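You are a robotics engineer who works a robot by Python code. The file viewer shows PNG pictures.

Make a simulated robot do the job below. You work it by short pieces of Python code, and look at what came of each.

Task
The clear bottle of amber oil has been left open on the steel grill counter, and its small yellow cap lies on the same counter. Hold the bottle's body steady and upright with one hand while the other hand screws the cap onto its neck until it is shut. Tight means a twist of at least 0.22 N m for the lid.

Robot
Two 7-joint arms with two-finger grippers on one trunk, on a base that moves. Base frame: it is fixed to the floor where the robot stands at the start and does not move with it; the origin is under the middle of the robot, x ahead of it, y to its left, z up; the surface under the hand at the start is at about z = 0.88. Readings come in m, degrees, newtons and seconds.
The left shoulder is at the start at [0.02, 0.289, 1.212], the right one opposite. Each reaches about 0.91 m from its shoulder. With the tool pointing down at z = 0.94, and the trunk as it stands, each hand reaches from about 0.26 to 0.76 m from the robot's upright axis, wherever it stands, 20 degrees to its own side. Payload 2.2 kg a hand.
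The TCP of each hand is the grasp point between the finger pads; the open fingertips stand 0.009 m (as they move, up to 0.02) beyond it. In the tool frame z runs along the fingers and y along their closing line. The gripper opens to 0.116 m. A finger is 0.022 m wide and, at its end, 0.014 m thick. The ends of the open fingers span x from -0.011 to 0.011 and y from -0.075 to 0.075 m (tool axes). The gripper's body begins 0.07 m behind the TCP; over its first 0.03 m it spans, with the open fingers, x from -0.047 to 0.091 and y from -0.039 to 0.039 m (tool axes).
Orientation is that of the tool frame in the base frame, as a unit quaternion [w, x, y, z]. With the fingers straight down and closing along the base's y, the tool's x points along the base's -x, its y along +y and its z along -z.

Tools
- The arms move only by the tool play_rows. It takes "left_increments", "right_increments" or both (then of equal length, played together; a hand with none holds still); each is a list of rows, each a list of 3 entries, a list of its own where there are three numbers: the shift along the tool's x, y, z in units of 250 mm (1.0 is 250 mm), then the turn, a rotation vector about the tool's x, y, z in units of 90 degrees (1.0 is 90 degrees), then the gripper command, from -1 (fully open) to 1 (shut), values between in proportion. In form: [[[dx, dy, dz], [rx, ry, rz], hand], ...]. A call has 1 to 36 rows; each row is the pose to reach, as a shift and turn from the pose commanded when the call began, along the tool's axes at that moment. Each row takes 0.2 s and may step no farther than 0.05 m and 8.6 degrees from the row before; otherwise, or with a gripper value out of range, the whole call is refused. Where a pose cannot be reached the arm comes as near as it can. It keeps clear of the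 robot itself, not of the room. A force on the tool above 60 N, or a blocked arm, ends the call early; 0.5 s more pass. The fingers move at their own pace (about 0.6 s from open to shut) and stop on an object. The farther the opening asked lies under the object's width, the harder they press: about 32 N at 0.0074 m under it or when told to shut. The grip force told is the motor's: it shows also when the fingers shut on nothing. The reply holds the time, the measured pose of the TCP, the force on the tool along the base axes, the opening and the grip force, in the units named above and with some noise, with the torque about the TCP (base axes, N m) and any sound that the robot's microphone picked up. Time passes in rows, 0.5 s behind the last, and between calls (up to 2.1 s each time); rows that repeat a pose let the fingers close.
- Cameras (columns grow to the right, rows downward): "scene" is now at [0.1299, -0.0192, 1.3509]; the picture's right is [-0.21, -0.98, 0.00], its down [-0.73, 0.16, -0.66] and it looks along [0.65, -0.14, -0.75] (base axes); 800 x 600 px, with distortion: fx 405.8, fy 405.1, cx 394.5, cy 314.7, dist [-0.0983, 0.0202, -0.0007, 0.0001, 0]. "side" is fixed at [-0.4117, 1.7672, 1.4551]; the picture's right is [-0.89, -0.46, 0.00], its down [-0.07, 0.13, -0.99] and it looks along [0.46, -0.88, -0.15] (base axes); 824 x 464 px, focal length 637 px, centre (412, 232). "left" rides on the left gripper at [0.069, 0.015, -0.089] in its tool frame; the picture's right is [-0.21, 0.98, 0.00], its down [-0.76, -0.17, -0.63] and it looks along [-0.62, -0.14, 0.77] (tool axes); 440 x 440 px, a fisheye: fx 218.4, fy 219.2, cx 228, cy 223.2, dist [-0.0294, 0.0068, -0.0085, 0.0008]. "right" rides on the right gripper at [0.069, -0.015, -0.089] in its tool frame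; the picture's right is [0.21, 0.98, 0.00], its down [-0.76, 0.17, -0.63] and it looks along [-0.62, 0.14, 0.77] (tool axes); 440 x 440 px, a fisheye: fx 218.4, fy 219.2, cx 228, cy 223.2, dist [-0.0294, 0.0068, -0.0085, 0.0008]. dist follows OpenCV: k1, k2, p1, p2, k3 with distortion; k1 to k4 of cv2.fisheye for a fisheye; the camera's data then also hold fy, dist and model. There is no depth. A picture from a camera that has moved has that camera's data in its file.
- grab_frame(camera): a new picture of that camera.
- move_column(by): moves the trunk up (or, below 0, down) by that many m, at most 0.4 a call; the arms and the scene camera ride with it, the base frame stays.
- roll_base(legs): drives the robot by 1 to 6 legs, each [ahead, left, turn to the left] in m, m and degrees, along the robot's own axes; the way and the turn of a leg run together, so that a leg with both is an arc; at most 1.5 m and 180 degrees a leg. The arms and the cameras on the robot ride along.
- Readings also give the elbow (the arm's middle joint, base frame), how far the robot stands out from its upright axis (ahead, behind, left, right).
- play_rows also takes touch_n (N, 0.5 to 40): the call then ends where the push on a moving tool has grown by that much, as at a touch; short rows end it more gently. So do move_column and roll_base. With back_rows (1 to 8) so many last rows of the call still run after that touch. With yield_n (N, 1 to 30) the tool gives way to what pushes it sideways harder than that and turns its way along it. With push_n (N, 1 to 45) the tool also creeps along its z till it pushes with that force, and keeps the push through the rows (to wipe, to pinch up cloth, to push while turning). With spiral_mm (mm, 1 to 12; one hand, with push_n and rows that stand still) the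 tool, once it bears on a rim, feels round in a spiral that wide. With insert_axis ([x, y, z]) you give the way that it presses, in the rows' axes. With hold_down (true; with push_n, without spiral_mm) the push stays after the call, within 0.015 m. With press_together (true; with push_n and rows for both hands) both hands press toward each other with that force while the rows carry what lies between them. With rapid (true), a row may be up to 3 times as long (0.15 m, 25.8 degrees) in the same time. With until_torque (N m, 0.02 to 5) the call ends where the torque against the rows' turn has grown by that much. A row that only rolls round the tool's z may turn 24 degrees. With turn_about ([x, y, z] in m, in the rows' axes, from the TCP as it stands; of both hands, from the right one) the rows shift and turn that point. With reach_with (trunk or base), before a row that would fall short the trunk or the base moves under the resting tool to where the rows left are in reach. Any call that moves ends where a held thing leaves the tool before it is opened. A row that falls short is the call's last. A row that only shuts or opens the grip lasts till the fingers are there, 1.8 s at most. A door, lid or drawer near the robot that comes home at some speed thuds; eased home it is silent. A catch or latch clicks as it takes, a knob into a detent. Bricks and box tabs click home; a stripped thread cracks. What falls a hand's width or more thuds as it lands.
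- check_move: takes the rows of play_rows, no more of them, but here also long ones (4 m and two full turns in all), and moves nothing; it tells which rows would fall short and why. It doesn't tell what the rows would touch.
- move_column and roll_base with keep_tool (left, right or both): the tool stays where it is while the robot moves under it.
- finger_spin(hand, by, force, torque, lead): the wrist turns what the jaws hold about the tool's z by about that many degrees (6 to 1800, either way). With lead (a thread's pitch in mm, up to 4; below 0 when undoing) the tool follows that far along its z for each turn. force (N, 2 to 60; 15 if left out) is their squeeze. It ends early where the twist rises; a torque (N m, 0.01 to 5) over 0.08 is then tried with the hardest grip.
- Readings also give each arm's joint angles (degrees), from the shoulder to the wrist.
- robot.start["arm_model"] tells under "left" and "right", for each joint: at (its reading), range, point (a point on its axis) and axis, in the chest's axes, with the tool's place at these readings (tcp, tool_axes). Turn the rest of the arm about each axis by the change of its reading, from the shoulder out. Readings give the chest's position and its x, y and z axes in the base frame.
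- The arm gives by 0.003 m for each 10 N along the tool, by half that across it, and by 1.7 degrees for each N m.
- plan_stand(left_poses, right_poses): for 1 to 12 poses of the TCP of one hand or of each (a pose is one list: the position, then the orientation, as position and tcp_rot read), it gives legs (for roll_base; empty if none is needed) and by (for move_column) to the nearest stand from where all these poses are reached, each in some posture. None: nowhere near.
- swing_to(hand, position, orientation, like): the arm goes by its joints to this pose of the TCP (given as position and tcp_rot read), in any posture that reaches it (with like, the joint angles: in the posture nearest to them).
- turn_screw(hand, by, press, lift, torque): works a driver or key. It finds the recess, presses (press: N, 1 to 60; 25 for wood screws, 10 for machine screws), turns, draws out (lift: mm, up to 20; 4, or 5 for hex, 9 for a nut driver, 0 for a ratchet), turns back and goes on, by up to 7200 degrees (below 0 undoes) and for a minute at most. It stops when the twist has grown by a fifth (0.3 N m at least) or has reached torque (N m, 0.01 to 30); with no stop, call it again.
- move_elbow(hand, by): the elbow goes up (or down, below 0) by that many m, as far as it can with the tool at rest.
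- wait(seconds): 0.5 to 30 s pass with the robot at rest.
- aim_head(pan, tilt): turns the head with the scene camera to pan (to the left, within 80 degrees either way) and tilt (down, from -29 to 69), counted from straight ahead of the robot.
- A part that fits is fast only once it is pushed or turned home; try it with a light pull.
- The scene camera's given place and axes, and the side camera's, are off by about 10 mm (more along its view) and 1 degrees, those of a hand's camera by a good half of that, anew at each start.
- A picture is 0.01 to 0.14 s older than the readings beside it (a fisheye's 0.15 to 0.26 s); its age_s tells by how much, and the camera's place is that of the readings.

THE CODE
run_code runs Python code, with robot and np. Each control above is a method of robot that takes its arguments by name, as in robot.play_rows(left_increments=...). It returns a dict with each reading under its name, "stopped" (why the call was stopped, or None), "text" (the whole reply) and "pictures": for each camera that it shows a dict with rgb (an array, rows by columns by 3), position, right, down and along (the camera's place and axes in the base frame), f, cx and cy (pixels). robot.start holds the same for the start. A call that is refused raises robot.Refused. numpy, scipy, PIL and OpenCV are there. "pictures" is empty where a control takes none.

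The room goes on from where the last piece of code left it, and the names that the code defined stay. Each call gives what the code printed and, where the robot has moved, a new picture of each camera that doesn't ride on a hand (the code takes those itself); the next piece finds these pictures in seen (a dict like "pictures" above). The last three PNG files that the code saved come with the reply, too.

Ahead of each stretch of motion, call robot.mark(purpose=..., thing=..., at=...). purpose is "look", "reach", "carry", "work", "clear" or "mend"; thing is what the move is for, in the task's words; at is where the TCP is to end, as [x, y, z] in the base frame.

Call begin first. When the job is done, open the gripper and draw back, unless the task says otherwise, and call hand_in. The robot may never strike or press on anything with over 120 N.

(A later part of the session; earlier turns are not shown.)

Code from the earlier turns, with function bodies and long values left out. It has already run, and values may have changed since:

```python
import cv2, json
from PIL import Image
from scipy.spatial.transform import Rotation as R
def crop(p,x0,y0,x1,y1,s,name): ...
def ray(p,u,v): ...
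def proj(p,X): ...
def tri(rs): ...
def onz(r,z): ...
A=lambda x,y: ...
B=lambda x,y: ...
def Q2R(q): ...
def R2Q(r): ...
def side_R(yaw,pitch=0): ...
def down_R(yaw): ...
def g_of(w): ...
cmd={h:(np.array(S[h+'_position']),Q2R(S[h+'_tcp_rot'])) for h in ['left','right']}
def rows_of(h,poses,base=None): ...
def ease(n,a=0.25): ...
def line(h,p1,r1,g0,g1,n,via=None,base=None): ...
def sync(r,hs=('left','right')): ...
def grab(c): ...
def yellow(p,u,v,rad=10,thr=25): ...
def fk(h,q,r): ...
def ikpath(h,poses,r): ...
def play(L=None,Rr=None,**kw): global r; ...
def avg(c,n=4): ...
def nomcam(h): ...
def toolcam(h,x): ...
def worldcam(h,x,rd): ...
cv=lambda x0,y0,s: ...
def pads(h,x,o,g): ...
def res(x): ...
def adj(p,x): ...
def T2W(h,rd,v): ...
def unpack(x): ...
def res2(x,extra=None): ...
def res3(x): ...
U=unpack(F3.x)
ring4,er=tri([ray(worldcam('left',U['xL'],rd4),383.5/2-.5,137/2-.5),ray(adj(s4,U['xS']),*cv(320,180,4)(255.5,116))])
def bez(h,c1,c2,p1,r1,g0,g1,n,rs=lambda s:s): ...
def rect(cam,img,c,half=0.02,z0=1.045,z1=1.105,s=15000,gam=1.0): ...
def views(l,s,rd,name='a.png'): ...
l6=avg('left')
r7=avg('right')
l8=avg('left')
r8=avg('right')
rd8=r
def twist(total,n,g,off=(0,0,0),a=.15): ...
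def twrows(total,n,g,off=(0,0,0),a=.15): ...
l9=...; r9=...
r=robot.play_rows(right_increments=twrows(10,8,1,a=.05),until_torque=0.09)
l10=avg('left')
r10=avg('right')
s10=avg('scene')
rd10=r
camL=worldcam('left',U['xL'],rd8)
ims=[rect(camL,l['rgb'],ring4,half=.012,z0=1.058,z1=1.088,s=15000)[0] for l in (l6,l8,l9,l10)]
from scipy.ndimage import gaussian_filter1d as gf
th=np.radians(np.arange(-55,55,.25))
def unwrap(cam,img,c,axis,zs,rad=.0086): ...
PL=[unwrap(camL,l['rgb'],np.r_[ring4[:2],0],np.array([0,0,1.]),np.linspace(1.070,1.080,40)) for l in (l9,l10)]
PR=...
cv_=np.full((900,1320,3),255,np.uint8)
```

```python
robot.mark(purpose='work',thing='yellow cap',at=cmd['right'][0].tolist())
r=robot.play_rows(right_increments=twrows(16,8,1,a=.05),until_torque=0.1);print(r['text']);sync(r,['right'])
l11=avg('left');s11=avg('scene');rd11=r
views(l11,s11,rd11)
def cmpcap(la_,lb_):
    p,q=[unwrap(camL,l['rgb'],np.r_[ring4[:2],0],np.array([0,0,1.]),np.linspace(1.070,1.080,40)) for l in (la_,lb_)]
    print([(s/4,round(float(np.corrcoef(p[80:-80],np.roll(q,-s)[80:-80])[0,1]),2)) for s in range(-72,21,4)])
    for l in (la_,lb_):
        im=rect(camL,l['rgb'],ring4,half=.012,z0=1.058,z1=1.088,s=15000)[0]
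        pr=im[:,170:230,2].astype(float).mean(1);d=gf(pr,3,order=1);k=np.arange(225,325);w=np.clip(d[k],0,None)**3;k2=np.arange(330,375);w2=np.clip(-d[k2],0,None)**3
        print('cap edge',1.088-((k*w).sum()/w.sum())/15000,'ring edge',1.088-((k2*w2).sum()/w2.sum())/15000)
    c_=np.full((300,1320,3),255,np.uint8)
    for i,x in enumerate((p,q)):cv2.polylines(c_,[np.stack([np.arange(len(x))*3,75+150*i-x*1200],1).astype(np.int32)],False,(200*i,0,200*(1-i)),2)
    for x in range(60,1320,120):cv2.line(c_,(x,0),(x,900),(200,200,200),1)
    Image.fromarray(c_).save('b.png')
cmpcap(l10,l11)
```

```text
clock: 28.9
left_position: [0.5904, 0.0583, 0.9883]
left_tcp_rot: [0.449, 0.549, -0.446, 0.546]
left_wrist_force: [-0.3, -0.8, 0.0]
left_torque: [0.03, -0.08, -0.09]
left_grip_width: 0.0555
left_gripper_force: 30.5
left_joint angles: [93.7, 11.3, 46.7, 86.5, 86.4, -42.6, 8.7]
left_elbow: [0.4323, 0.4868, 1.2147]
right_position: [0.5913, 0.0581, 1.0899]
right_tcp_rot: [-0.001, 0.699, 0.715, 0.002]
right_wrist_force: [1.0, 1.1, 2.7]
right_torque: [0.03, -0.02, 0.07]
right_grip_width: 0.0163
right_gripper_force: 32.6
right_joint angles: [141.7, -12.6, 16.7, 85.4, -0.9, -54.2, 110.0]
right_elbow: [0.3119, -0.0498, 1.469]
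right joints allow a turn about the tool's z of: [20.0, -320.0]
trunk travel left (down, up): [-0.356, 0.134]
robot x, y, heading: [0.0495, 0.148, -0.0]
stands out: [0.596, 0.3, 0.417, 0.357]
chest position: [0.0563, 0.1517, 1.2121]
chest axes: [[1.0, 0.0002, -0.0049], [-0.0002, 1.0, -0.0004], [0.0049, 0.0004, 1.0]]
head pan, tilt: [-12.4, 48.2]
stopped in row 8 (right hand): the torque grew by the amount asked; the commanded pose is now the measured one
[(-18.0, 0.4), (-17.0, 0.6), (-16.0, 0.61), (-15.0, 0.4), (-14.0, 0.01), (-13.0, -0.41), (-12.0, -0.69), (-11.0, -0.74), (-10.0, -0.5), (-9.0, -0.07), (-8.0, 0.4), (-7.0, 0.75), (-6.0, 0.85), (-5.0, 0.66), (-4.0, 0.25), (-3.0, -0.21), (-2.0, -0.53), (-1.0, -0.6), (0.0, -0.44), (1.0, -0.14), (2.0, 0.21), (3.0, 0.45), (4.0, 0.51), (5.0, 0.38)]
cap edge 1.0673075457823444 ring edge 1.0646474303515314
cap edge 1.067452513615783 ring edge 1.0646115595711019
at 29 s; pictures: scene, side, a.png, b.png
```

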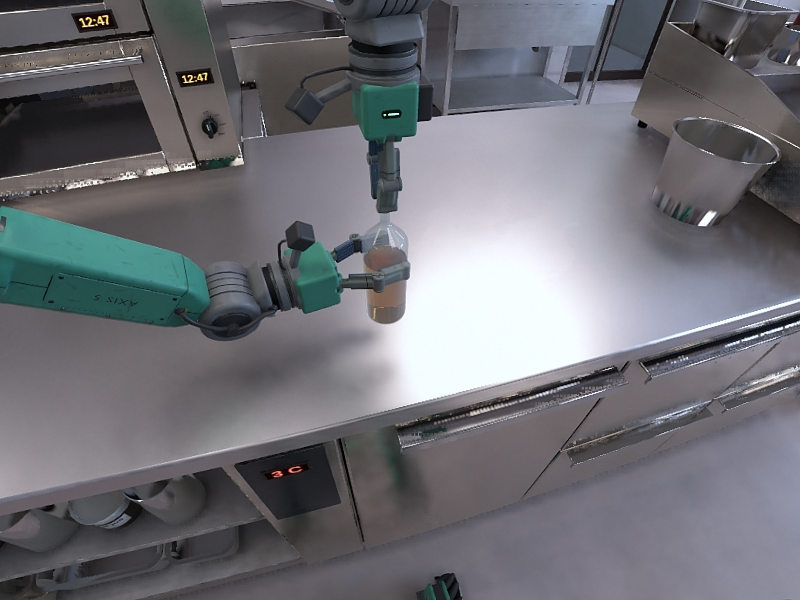

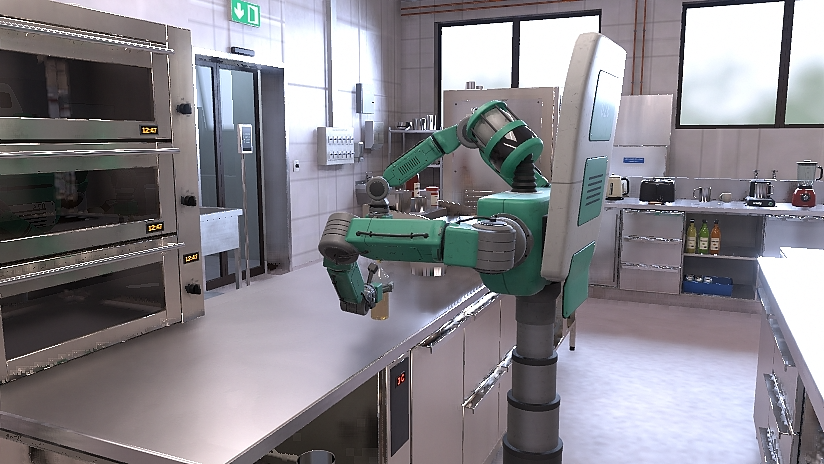

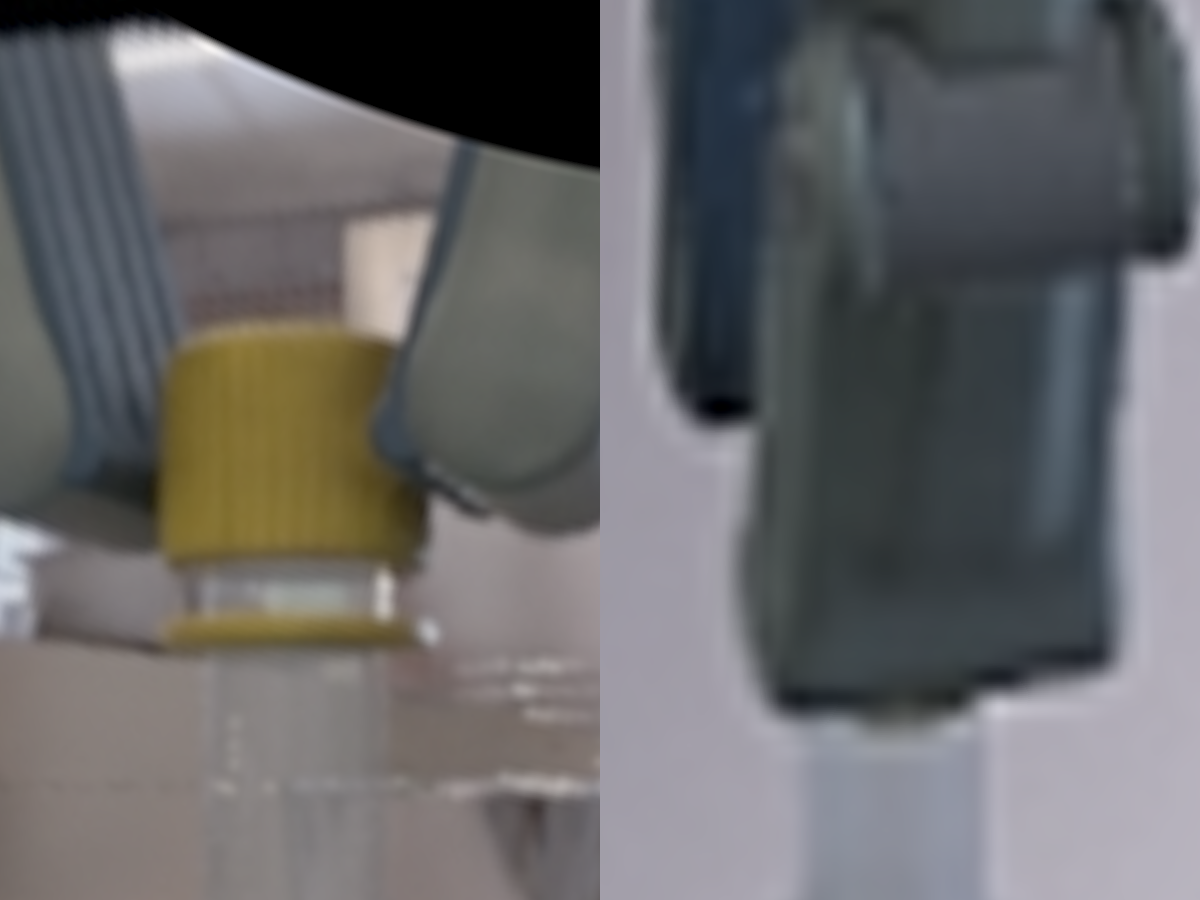

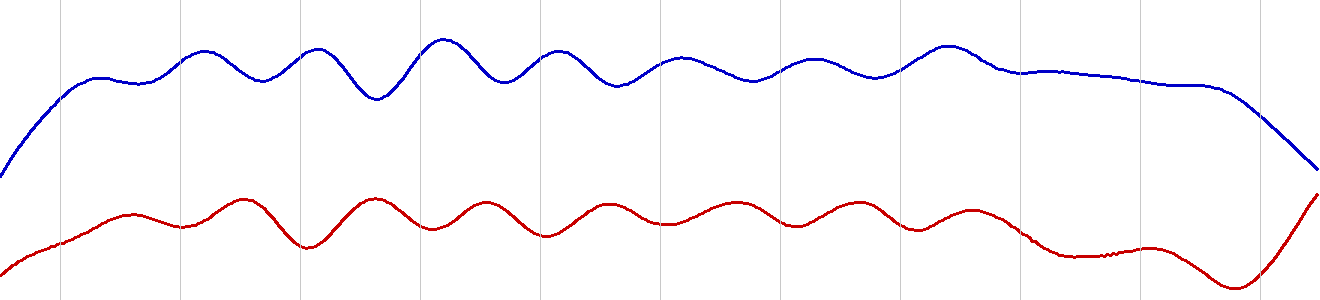

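```python
p0,q0=cmd['right']
robot.mark(purpose='work',thing='yellow cap',at=(p0+[0,0,.003]).tolist())
play(None,[(p0+[0,0,d],q0,1) for d in (0.001,0.002,0.003)])
l12=avg('left');s12=avg('scene');rd12=r
views(l12,s12,rd12);cmpcap(l11,l12)
```

```text
clock: 29.6
left_position: [0.5913, 0.0576, 0.99]
left_tcp_rot: [0.448, 0.549, -0.446, 0.547]
left_wrist_force: [-2.2, -0.6, 1.1]
left_torque: [0.04, -0.02, -0.06]
left_grip_width: 0.0555
left_gripper_force: 30.2
left_joint angles: [93.7, 11.3, 46.8, 86.6, 86.5, -42.6, 8.4]
left_elbow: [0.4323, 0.4897, 1.2148]
right_position: [0.5901, 0.0582, 1.0924]
right_tcp_rot: [-0.001, 0.699, 0.715, 0.001]
right_wrist_force: [1.5, 1.3, -4.1]
right_torque: [0.01, -0.05, 0.07]
right_grip_width: 0.0163
right_gripper_force: 31.9
right_joint angles: [141.9, -12.6, 16.7, 85.5, -0.9, -54.3, 109.9]
right_elbow: [0.3064, -0.0493, 1.4692]
right joints allow a turn about the tool's z of: [20.0, -320.0]
trunk travel left (down, up): [-0.356, 0.134]
robot x, y, heading: [0.0495, 0.148, -0.0]
stands out: [0.595, 0.3, 0.417, 0.357]
chest position: [0.0567, 0.1517, 1.2121]
chest axes: [[1.0, 0.0002, -0.0051], [-0.0002, 1.0, -0.0004], [0.0051, 0.0004, 1.0]]
head pan, tilt: [-12.4, 48.2]
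[(-18.0, -0.03), (-17.0, -0.34), (-16.0, -0.58), (-15.0, -0.63), (-14.0, -0.44), (-13.0, -0.08), (-12.0, 0.31), (-11.0, 0.6), (-10.0, 0.66), (-9.0, 0.47), (-8.0, 0.12), (-7.0, -0.28), (-6.0, -0.55), (-5.0, -0.58), (-4.0, -0.35), (-3.0, 0.08), (-2.0, 0.54), (-1.0, 0.87), (0.0, 0.99), (1.0, 0.89), (2.0, 0.62), (3.0, 0.3), (4.0, 0.03), (5.0, -0.09)]
cap edge 1.067452513615783 ring edge 1.0646115595711019
cap edge 1.0673668950457655 ring edge 1.0646206463870542
at 30 s; pictures: scene, side, a.png, b.png
```

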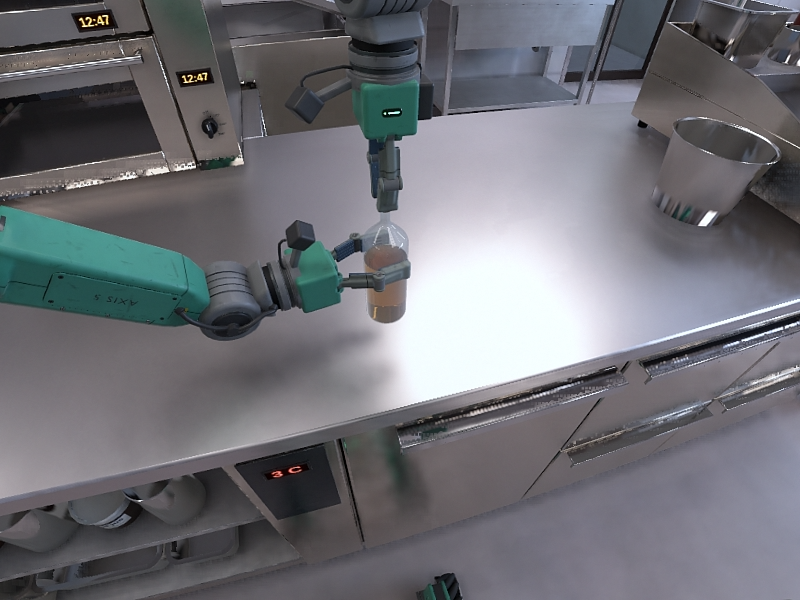

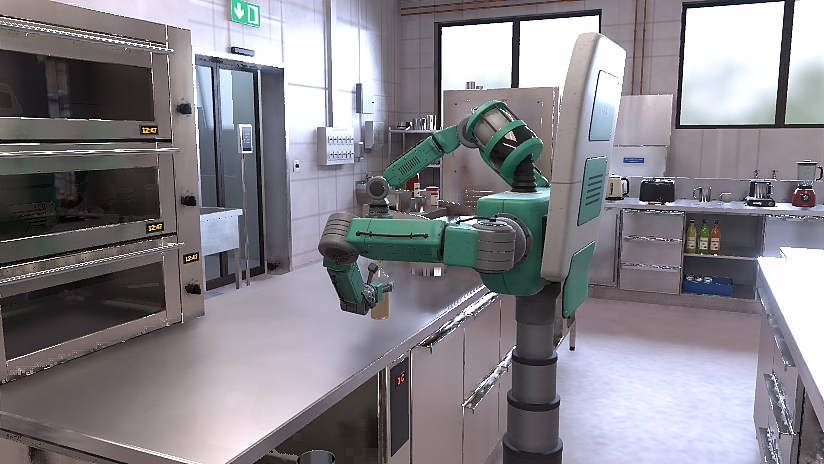

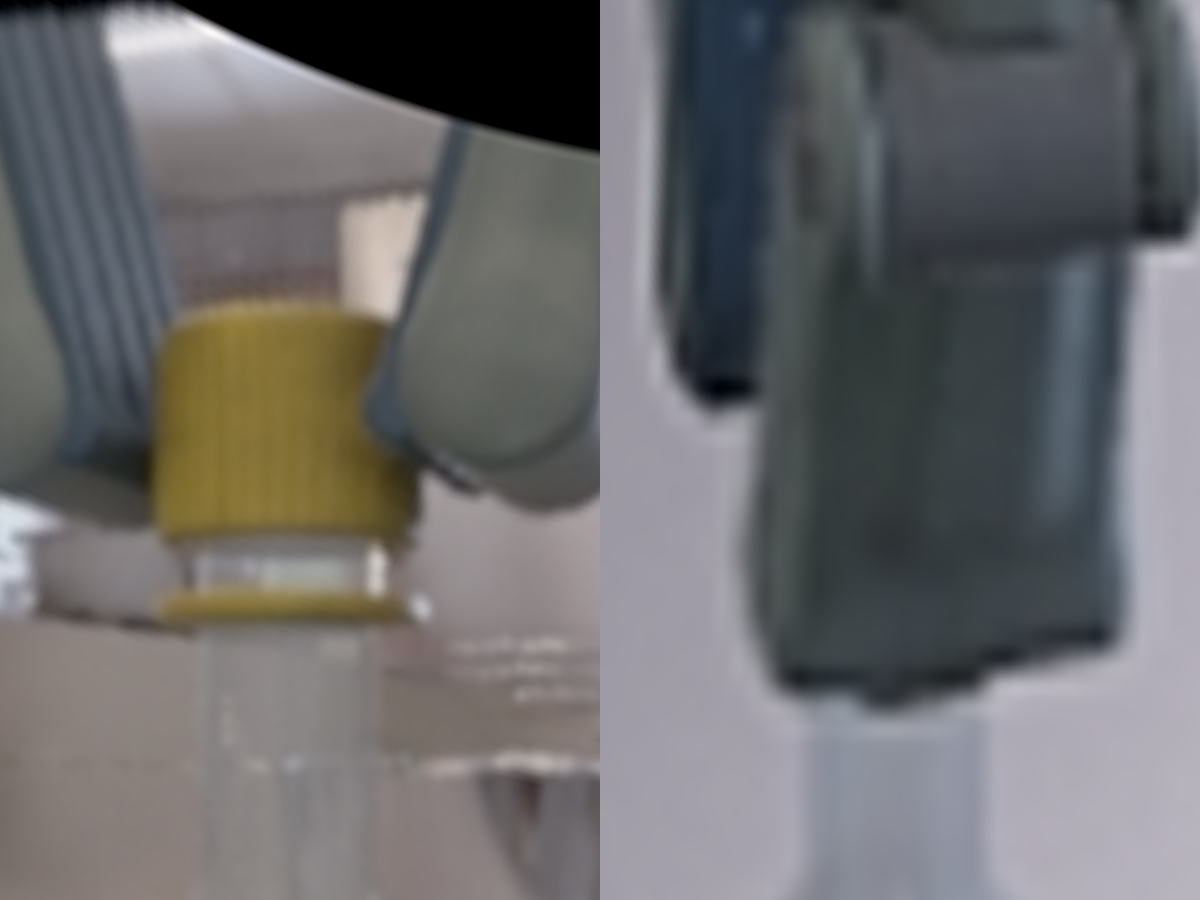

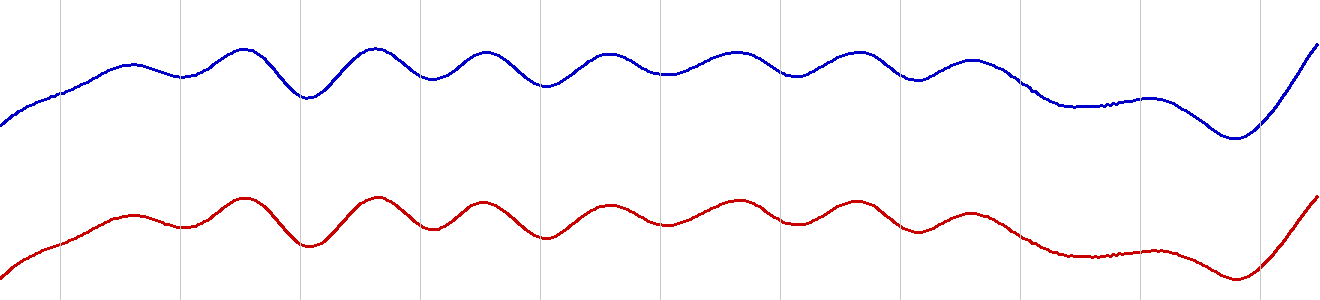

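```python
p0,q0=cmd['right'];pb=p0+[0,0,-.0025];end=p0+[-0.03,-0.17,0.09]
Rr=[(pb,q0,1),(pb,q0,g_of(0.04))]+line('right',end,q0*R.from_rotvec([0,0,np.radians(-40)]),g_of(0.04),-1,10,via=pb+[0,0,.09],base=(pb,q0))
ck=robot.check_move(right_increments=rows_of('right',Rr))['text'];print(ck)
if ck.startswith('every row'):
    robot.mark(purpose='clear',thing='yellow cap',at=end.tolist())
    play(None,Rr)
    l13=avg('left');s13=avg('scene');rd13=r
    views(l13,s13,rd13);cmpcap(l12,l13)
```

```text
every row is in reach
clock: 33.0
left_position: [0.591, 0.0558, 0.9887]
left_tcp_rot: [0.449, 0.549, -0.446, 0.546]
left_wrist_force: [0.2, -0.2, 0.3]
left_torque: [-0.02, 0.06, -0.03]
left_grip_width: 0.0555
left_gripper_force: 30.3
left_joint angles: [93.6, 11.3, 46.8, 86.5, 86.5, -42.6, 8.6]
left_elbow: [0.4328, 0.4898, 1.2167]
right_position: [0.5602, -0.1138, 1.1832]
right_tcp_rot: [0.0, 0.412, 0.911, 0.004]
right_wrist_force: [0.0, 1.0, -0.5]
right_torque: [0.01, 0.0, -0.01]
right_grip_width: 0.1126
right_gripper_force: 0.0
right_joint angles: [153.9, 12.0, 15.9, 95.6, -19.5, -62.4, 67.3]
right_elbow: [0.254, -0.2036, 1.521]
right joints allow a turn about the tool's z of: [140.0, -270.0]
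trunk travel left (down, up): [-0.356, 0.134]
robot x, y, heading: [0.0495, 0.148, -0.0]
stands out: [0.586, 0.299, 0.415, 0.425]
chest position: [0.0551, 0.1499, 1.2117]
chest axes: [[1.0, 0.0002, -0.0047], [-0.0002, 1.0, 0.001], [0.0047, -0.001, 1.0]]
head pan, tilt: [-12.4, 48.2]
[(-18.0, 0.04), (-17.0, -0.32), (-16.0, -0.58), (-15.0, -0.64), (-14.0, -0.48), (-13.0, -0.15), (-12.0, 0.21), (-11.0, 0.47), (-10.0, 0.52), (-9.0, 0.35), (-8.0, 0.02), (-7.0, -0.35), (-6.0, -0.59), (-5.0, -0.62), (-4.0, -0.39), (-3.0, 0.0), (-2.0, 0.44), (-1.0, 0.75), (0.0, 0.85), (1.0, 0.68), (2.0, 0.31), (3.0, -0.12), (4.0, -0.46), (5.0, -0.6)]
cap edge 1.0673668950457655 ring edge 1.0646206463870542
cap edge 1.0672849654059224 ring edge 1.0645256743273845
at 33 s; pictures: scene, side, a.png, b.png
```

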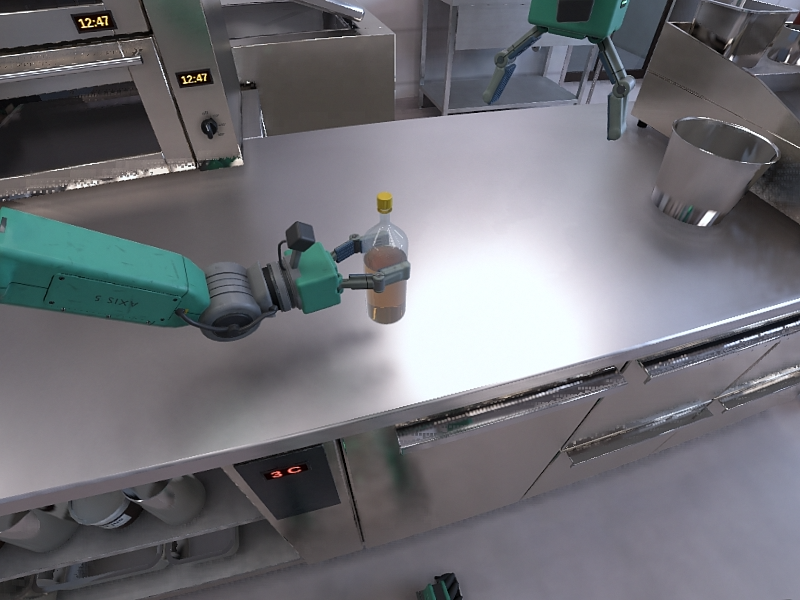

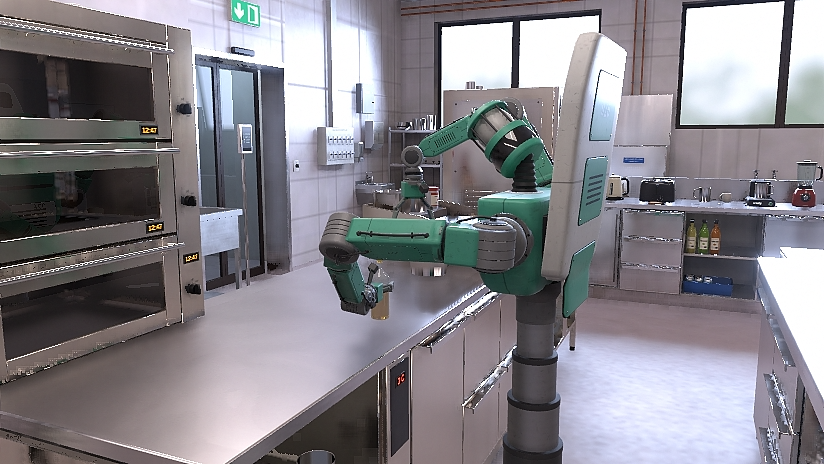

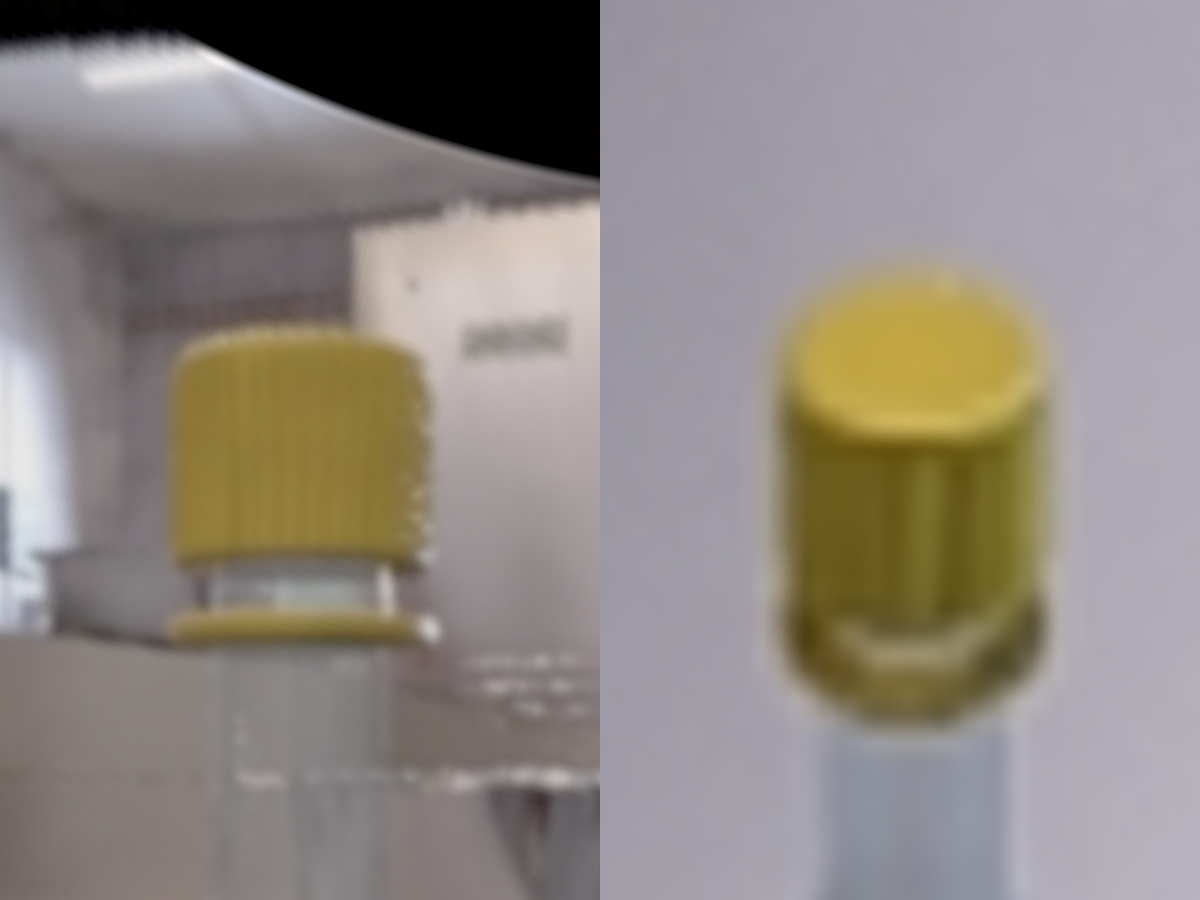

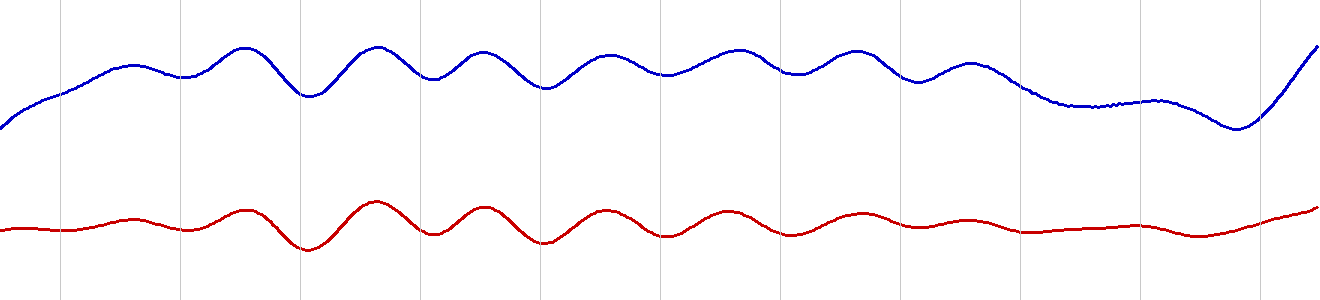

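```python
sync(r,['left']);p0,q0=cmd['left'];end=p0+q0.apply([0.07,0,-0.17])
L=[(p0,q0,-1)]+line('left',end,q0,-1,-1,9,via=p0+q0.apply([0,0,-.11]))
ck=robot.check_move(left_increments=rows_of('left',L))['text'];print(ck)
if ck.startswith('every row'):
    robot.mark(purpose='clear',thing='bottle of oil',at=end.tolist())
    play(L,None)
    l14=grab('left');s14=grab('scene')
    crop(l14,0,0,440,440,2,'left.png');crop(s14,320,175,450,335,5,'a.png')
```

```text
every row is in reach
clock: 36.7
left_position: [0.5563, 0.223, 1.0582]
left_tcp_rot: [0.448, 0.549, -0.446, 0.547]
left_wrist_force: [-0.7, -0.2, 0.3]
left_torque: [-0.01, 0.01, -0.01]
left_grip_width: 0.1141
left_gripper_force: 0.1
left_joint angles: [109.9, 33.6, 35.9, 107.2, 74.7, -47.0, 15.1]
left_elbow: [0.3723, 0.6242, 1.2959]
right_position: [0.5608, -0.1119, 1.1836]
right_tcp_rot: [0.0, 0.413, 0.911, 0.003]
right_wrist_force: [0.4, 0.7, 0.6]
right_torque: [-0.03, -0.01, -0.02]
right_grip_width: 0.1126
right_gripper_force: 0.0
right_joint angles: [153.8, 11.9, 15.9, 95.5, -19.4, -62.4, 67.4]
right_elbow: [0.255, -0.2015, 1.5239]
left joints allow a turn about the tool's z of: [290.0, -160.0]
trunk travel left (down, up): [-0.356, 0.134]
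robot x, y, heading: [0.0495, 0.148, -0.0]
stands out: [0.582, 0.3, 0.558, 0.422]
chest position: [0.0553, 0.1507, 1.2123]
chest axes: [[1.0, 0.0003, -0.0042], [-0.0003, 1.0, -0.0004], [0.0042, 0.0004, 1.0]]
head pan, tilt: [-12.4, 48.2]
at 37 s; pictures: scene, side, left.png, a.png
```

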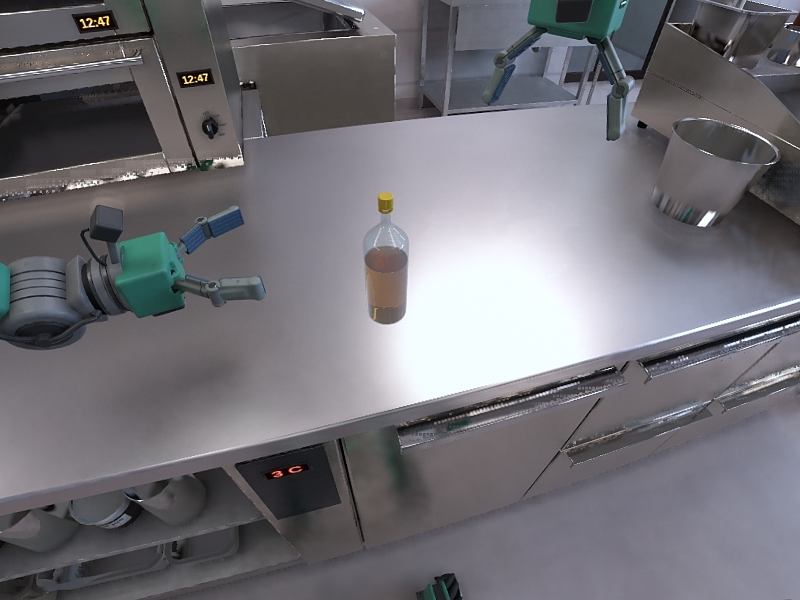

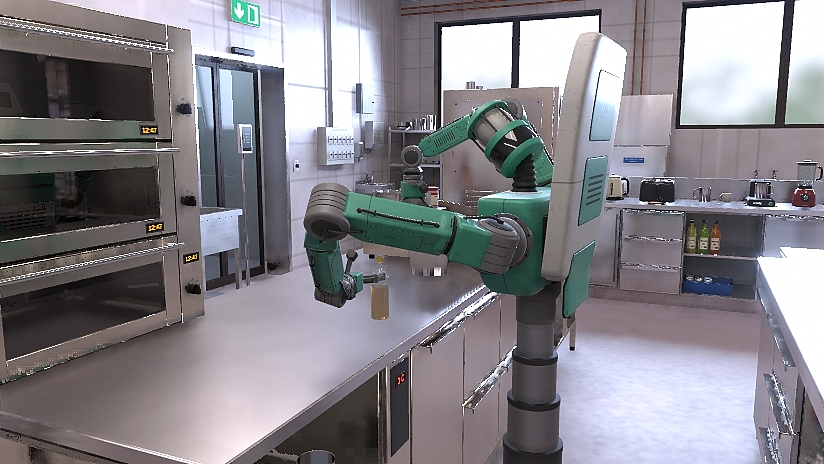

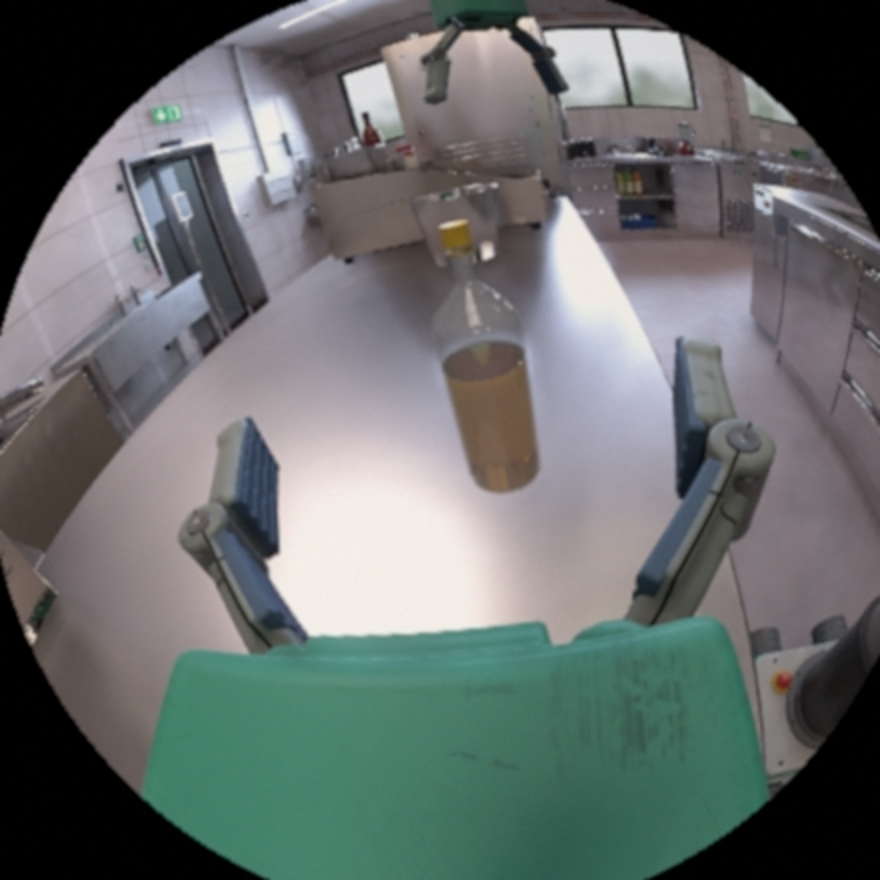

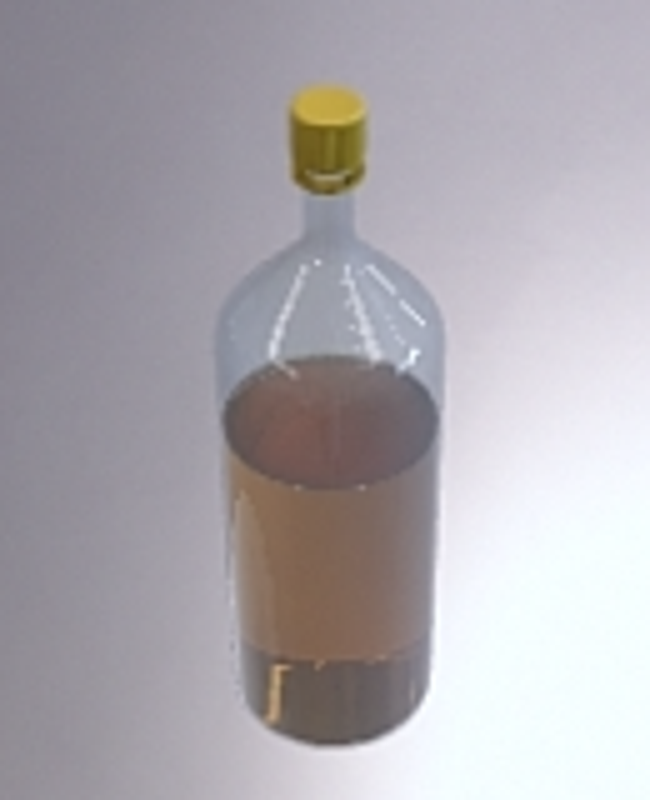

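Request:
hand_in()

```text
Handed in.
```

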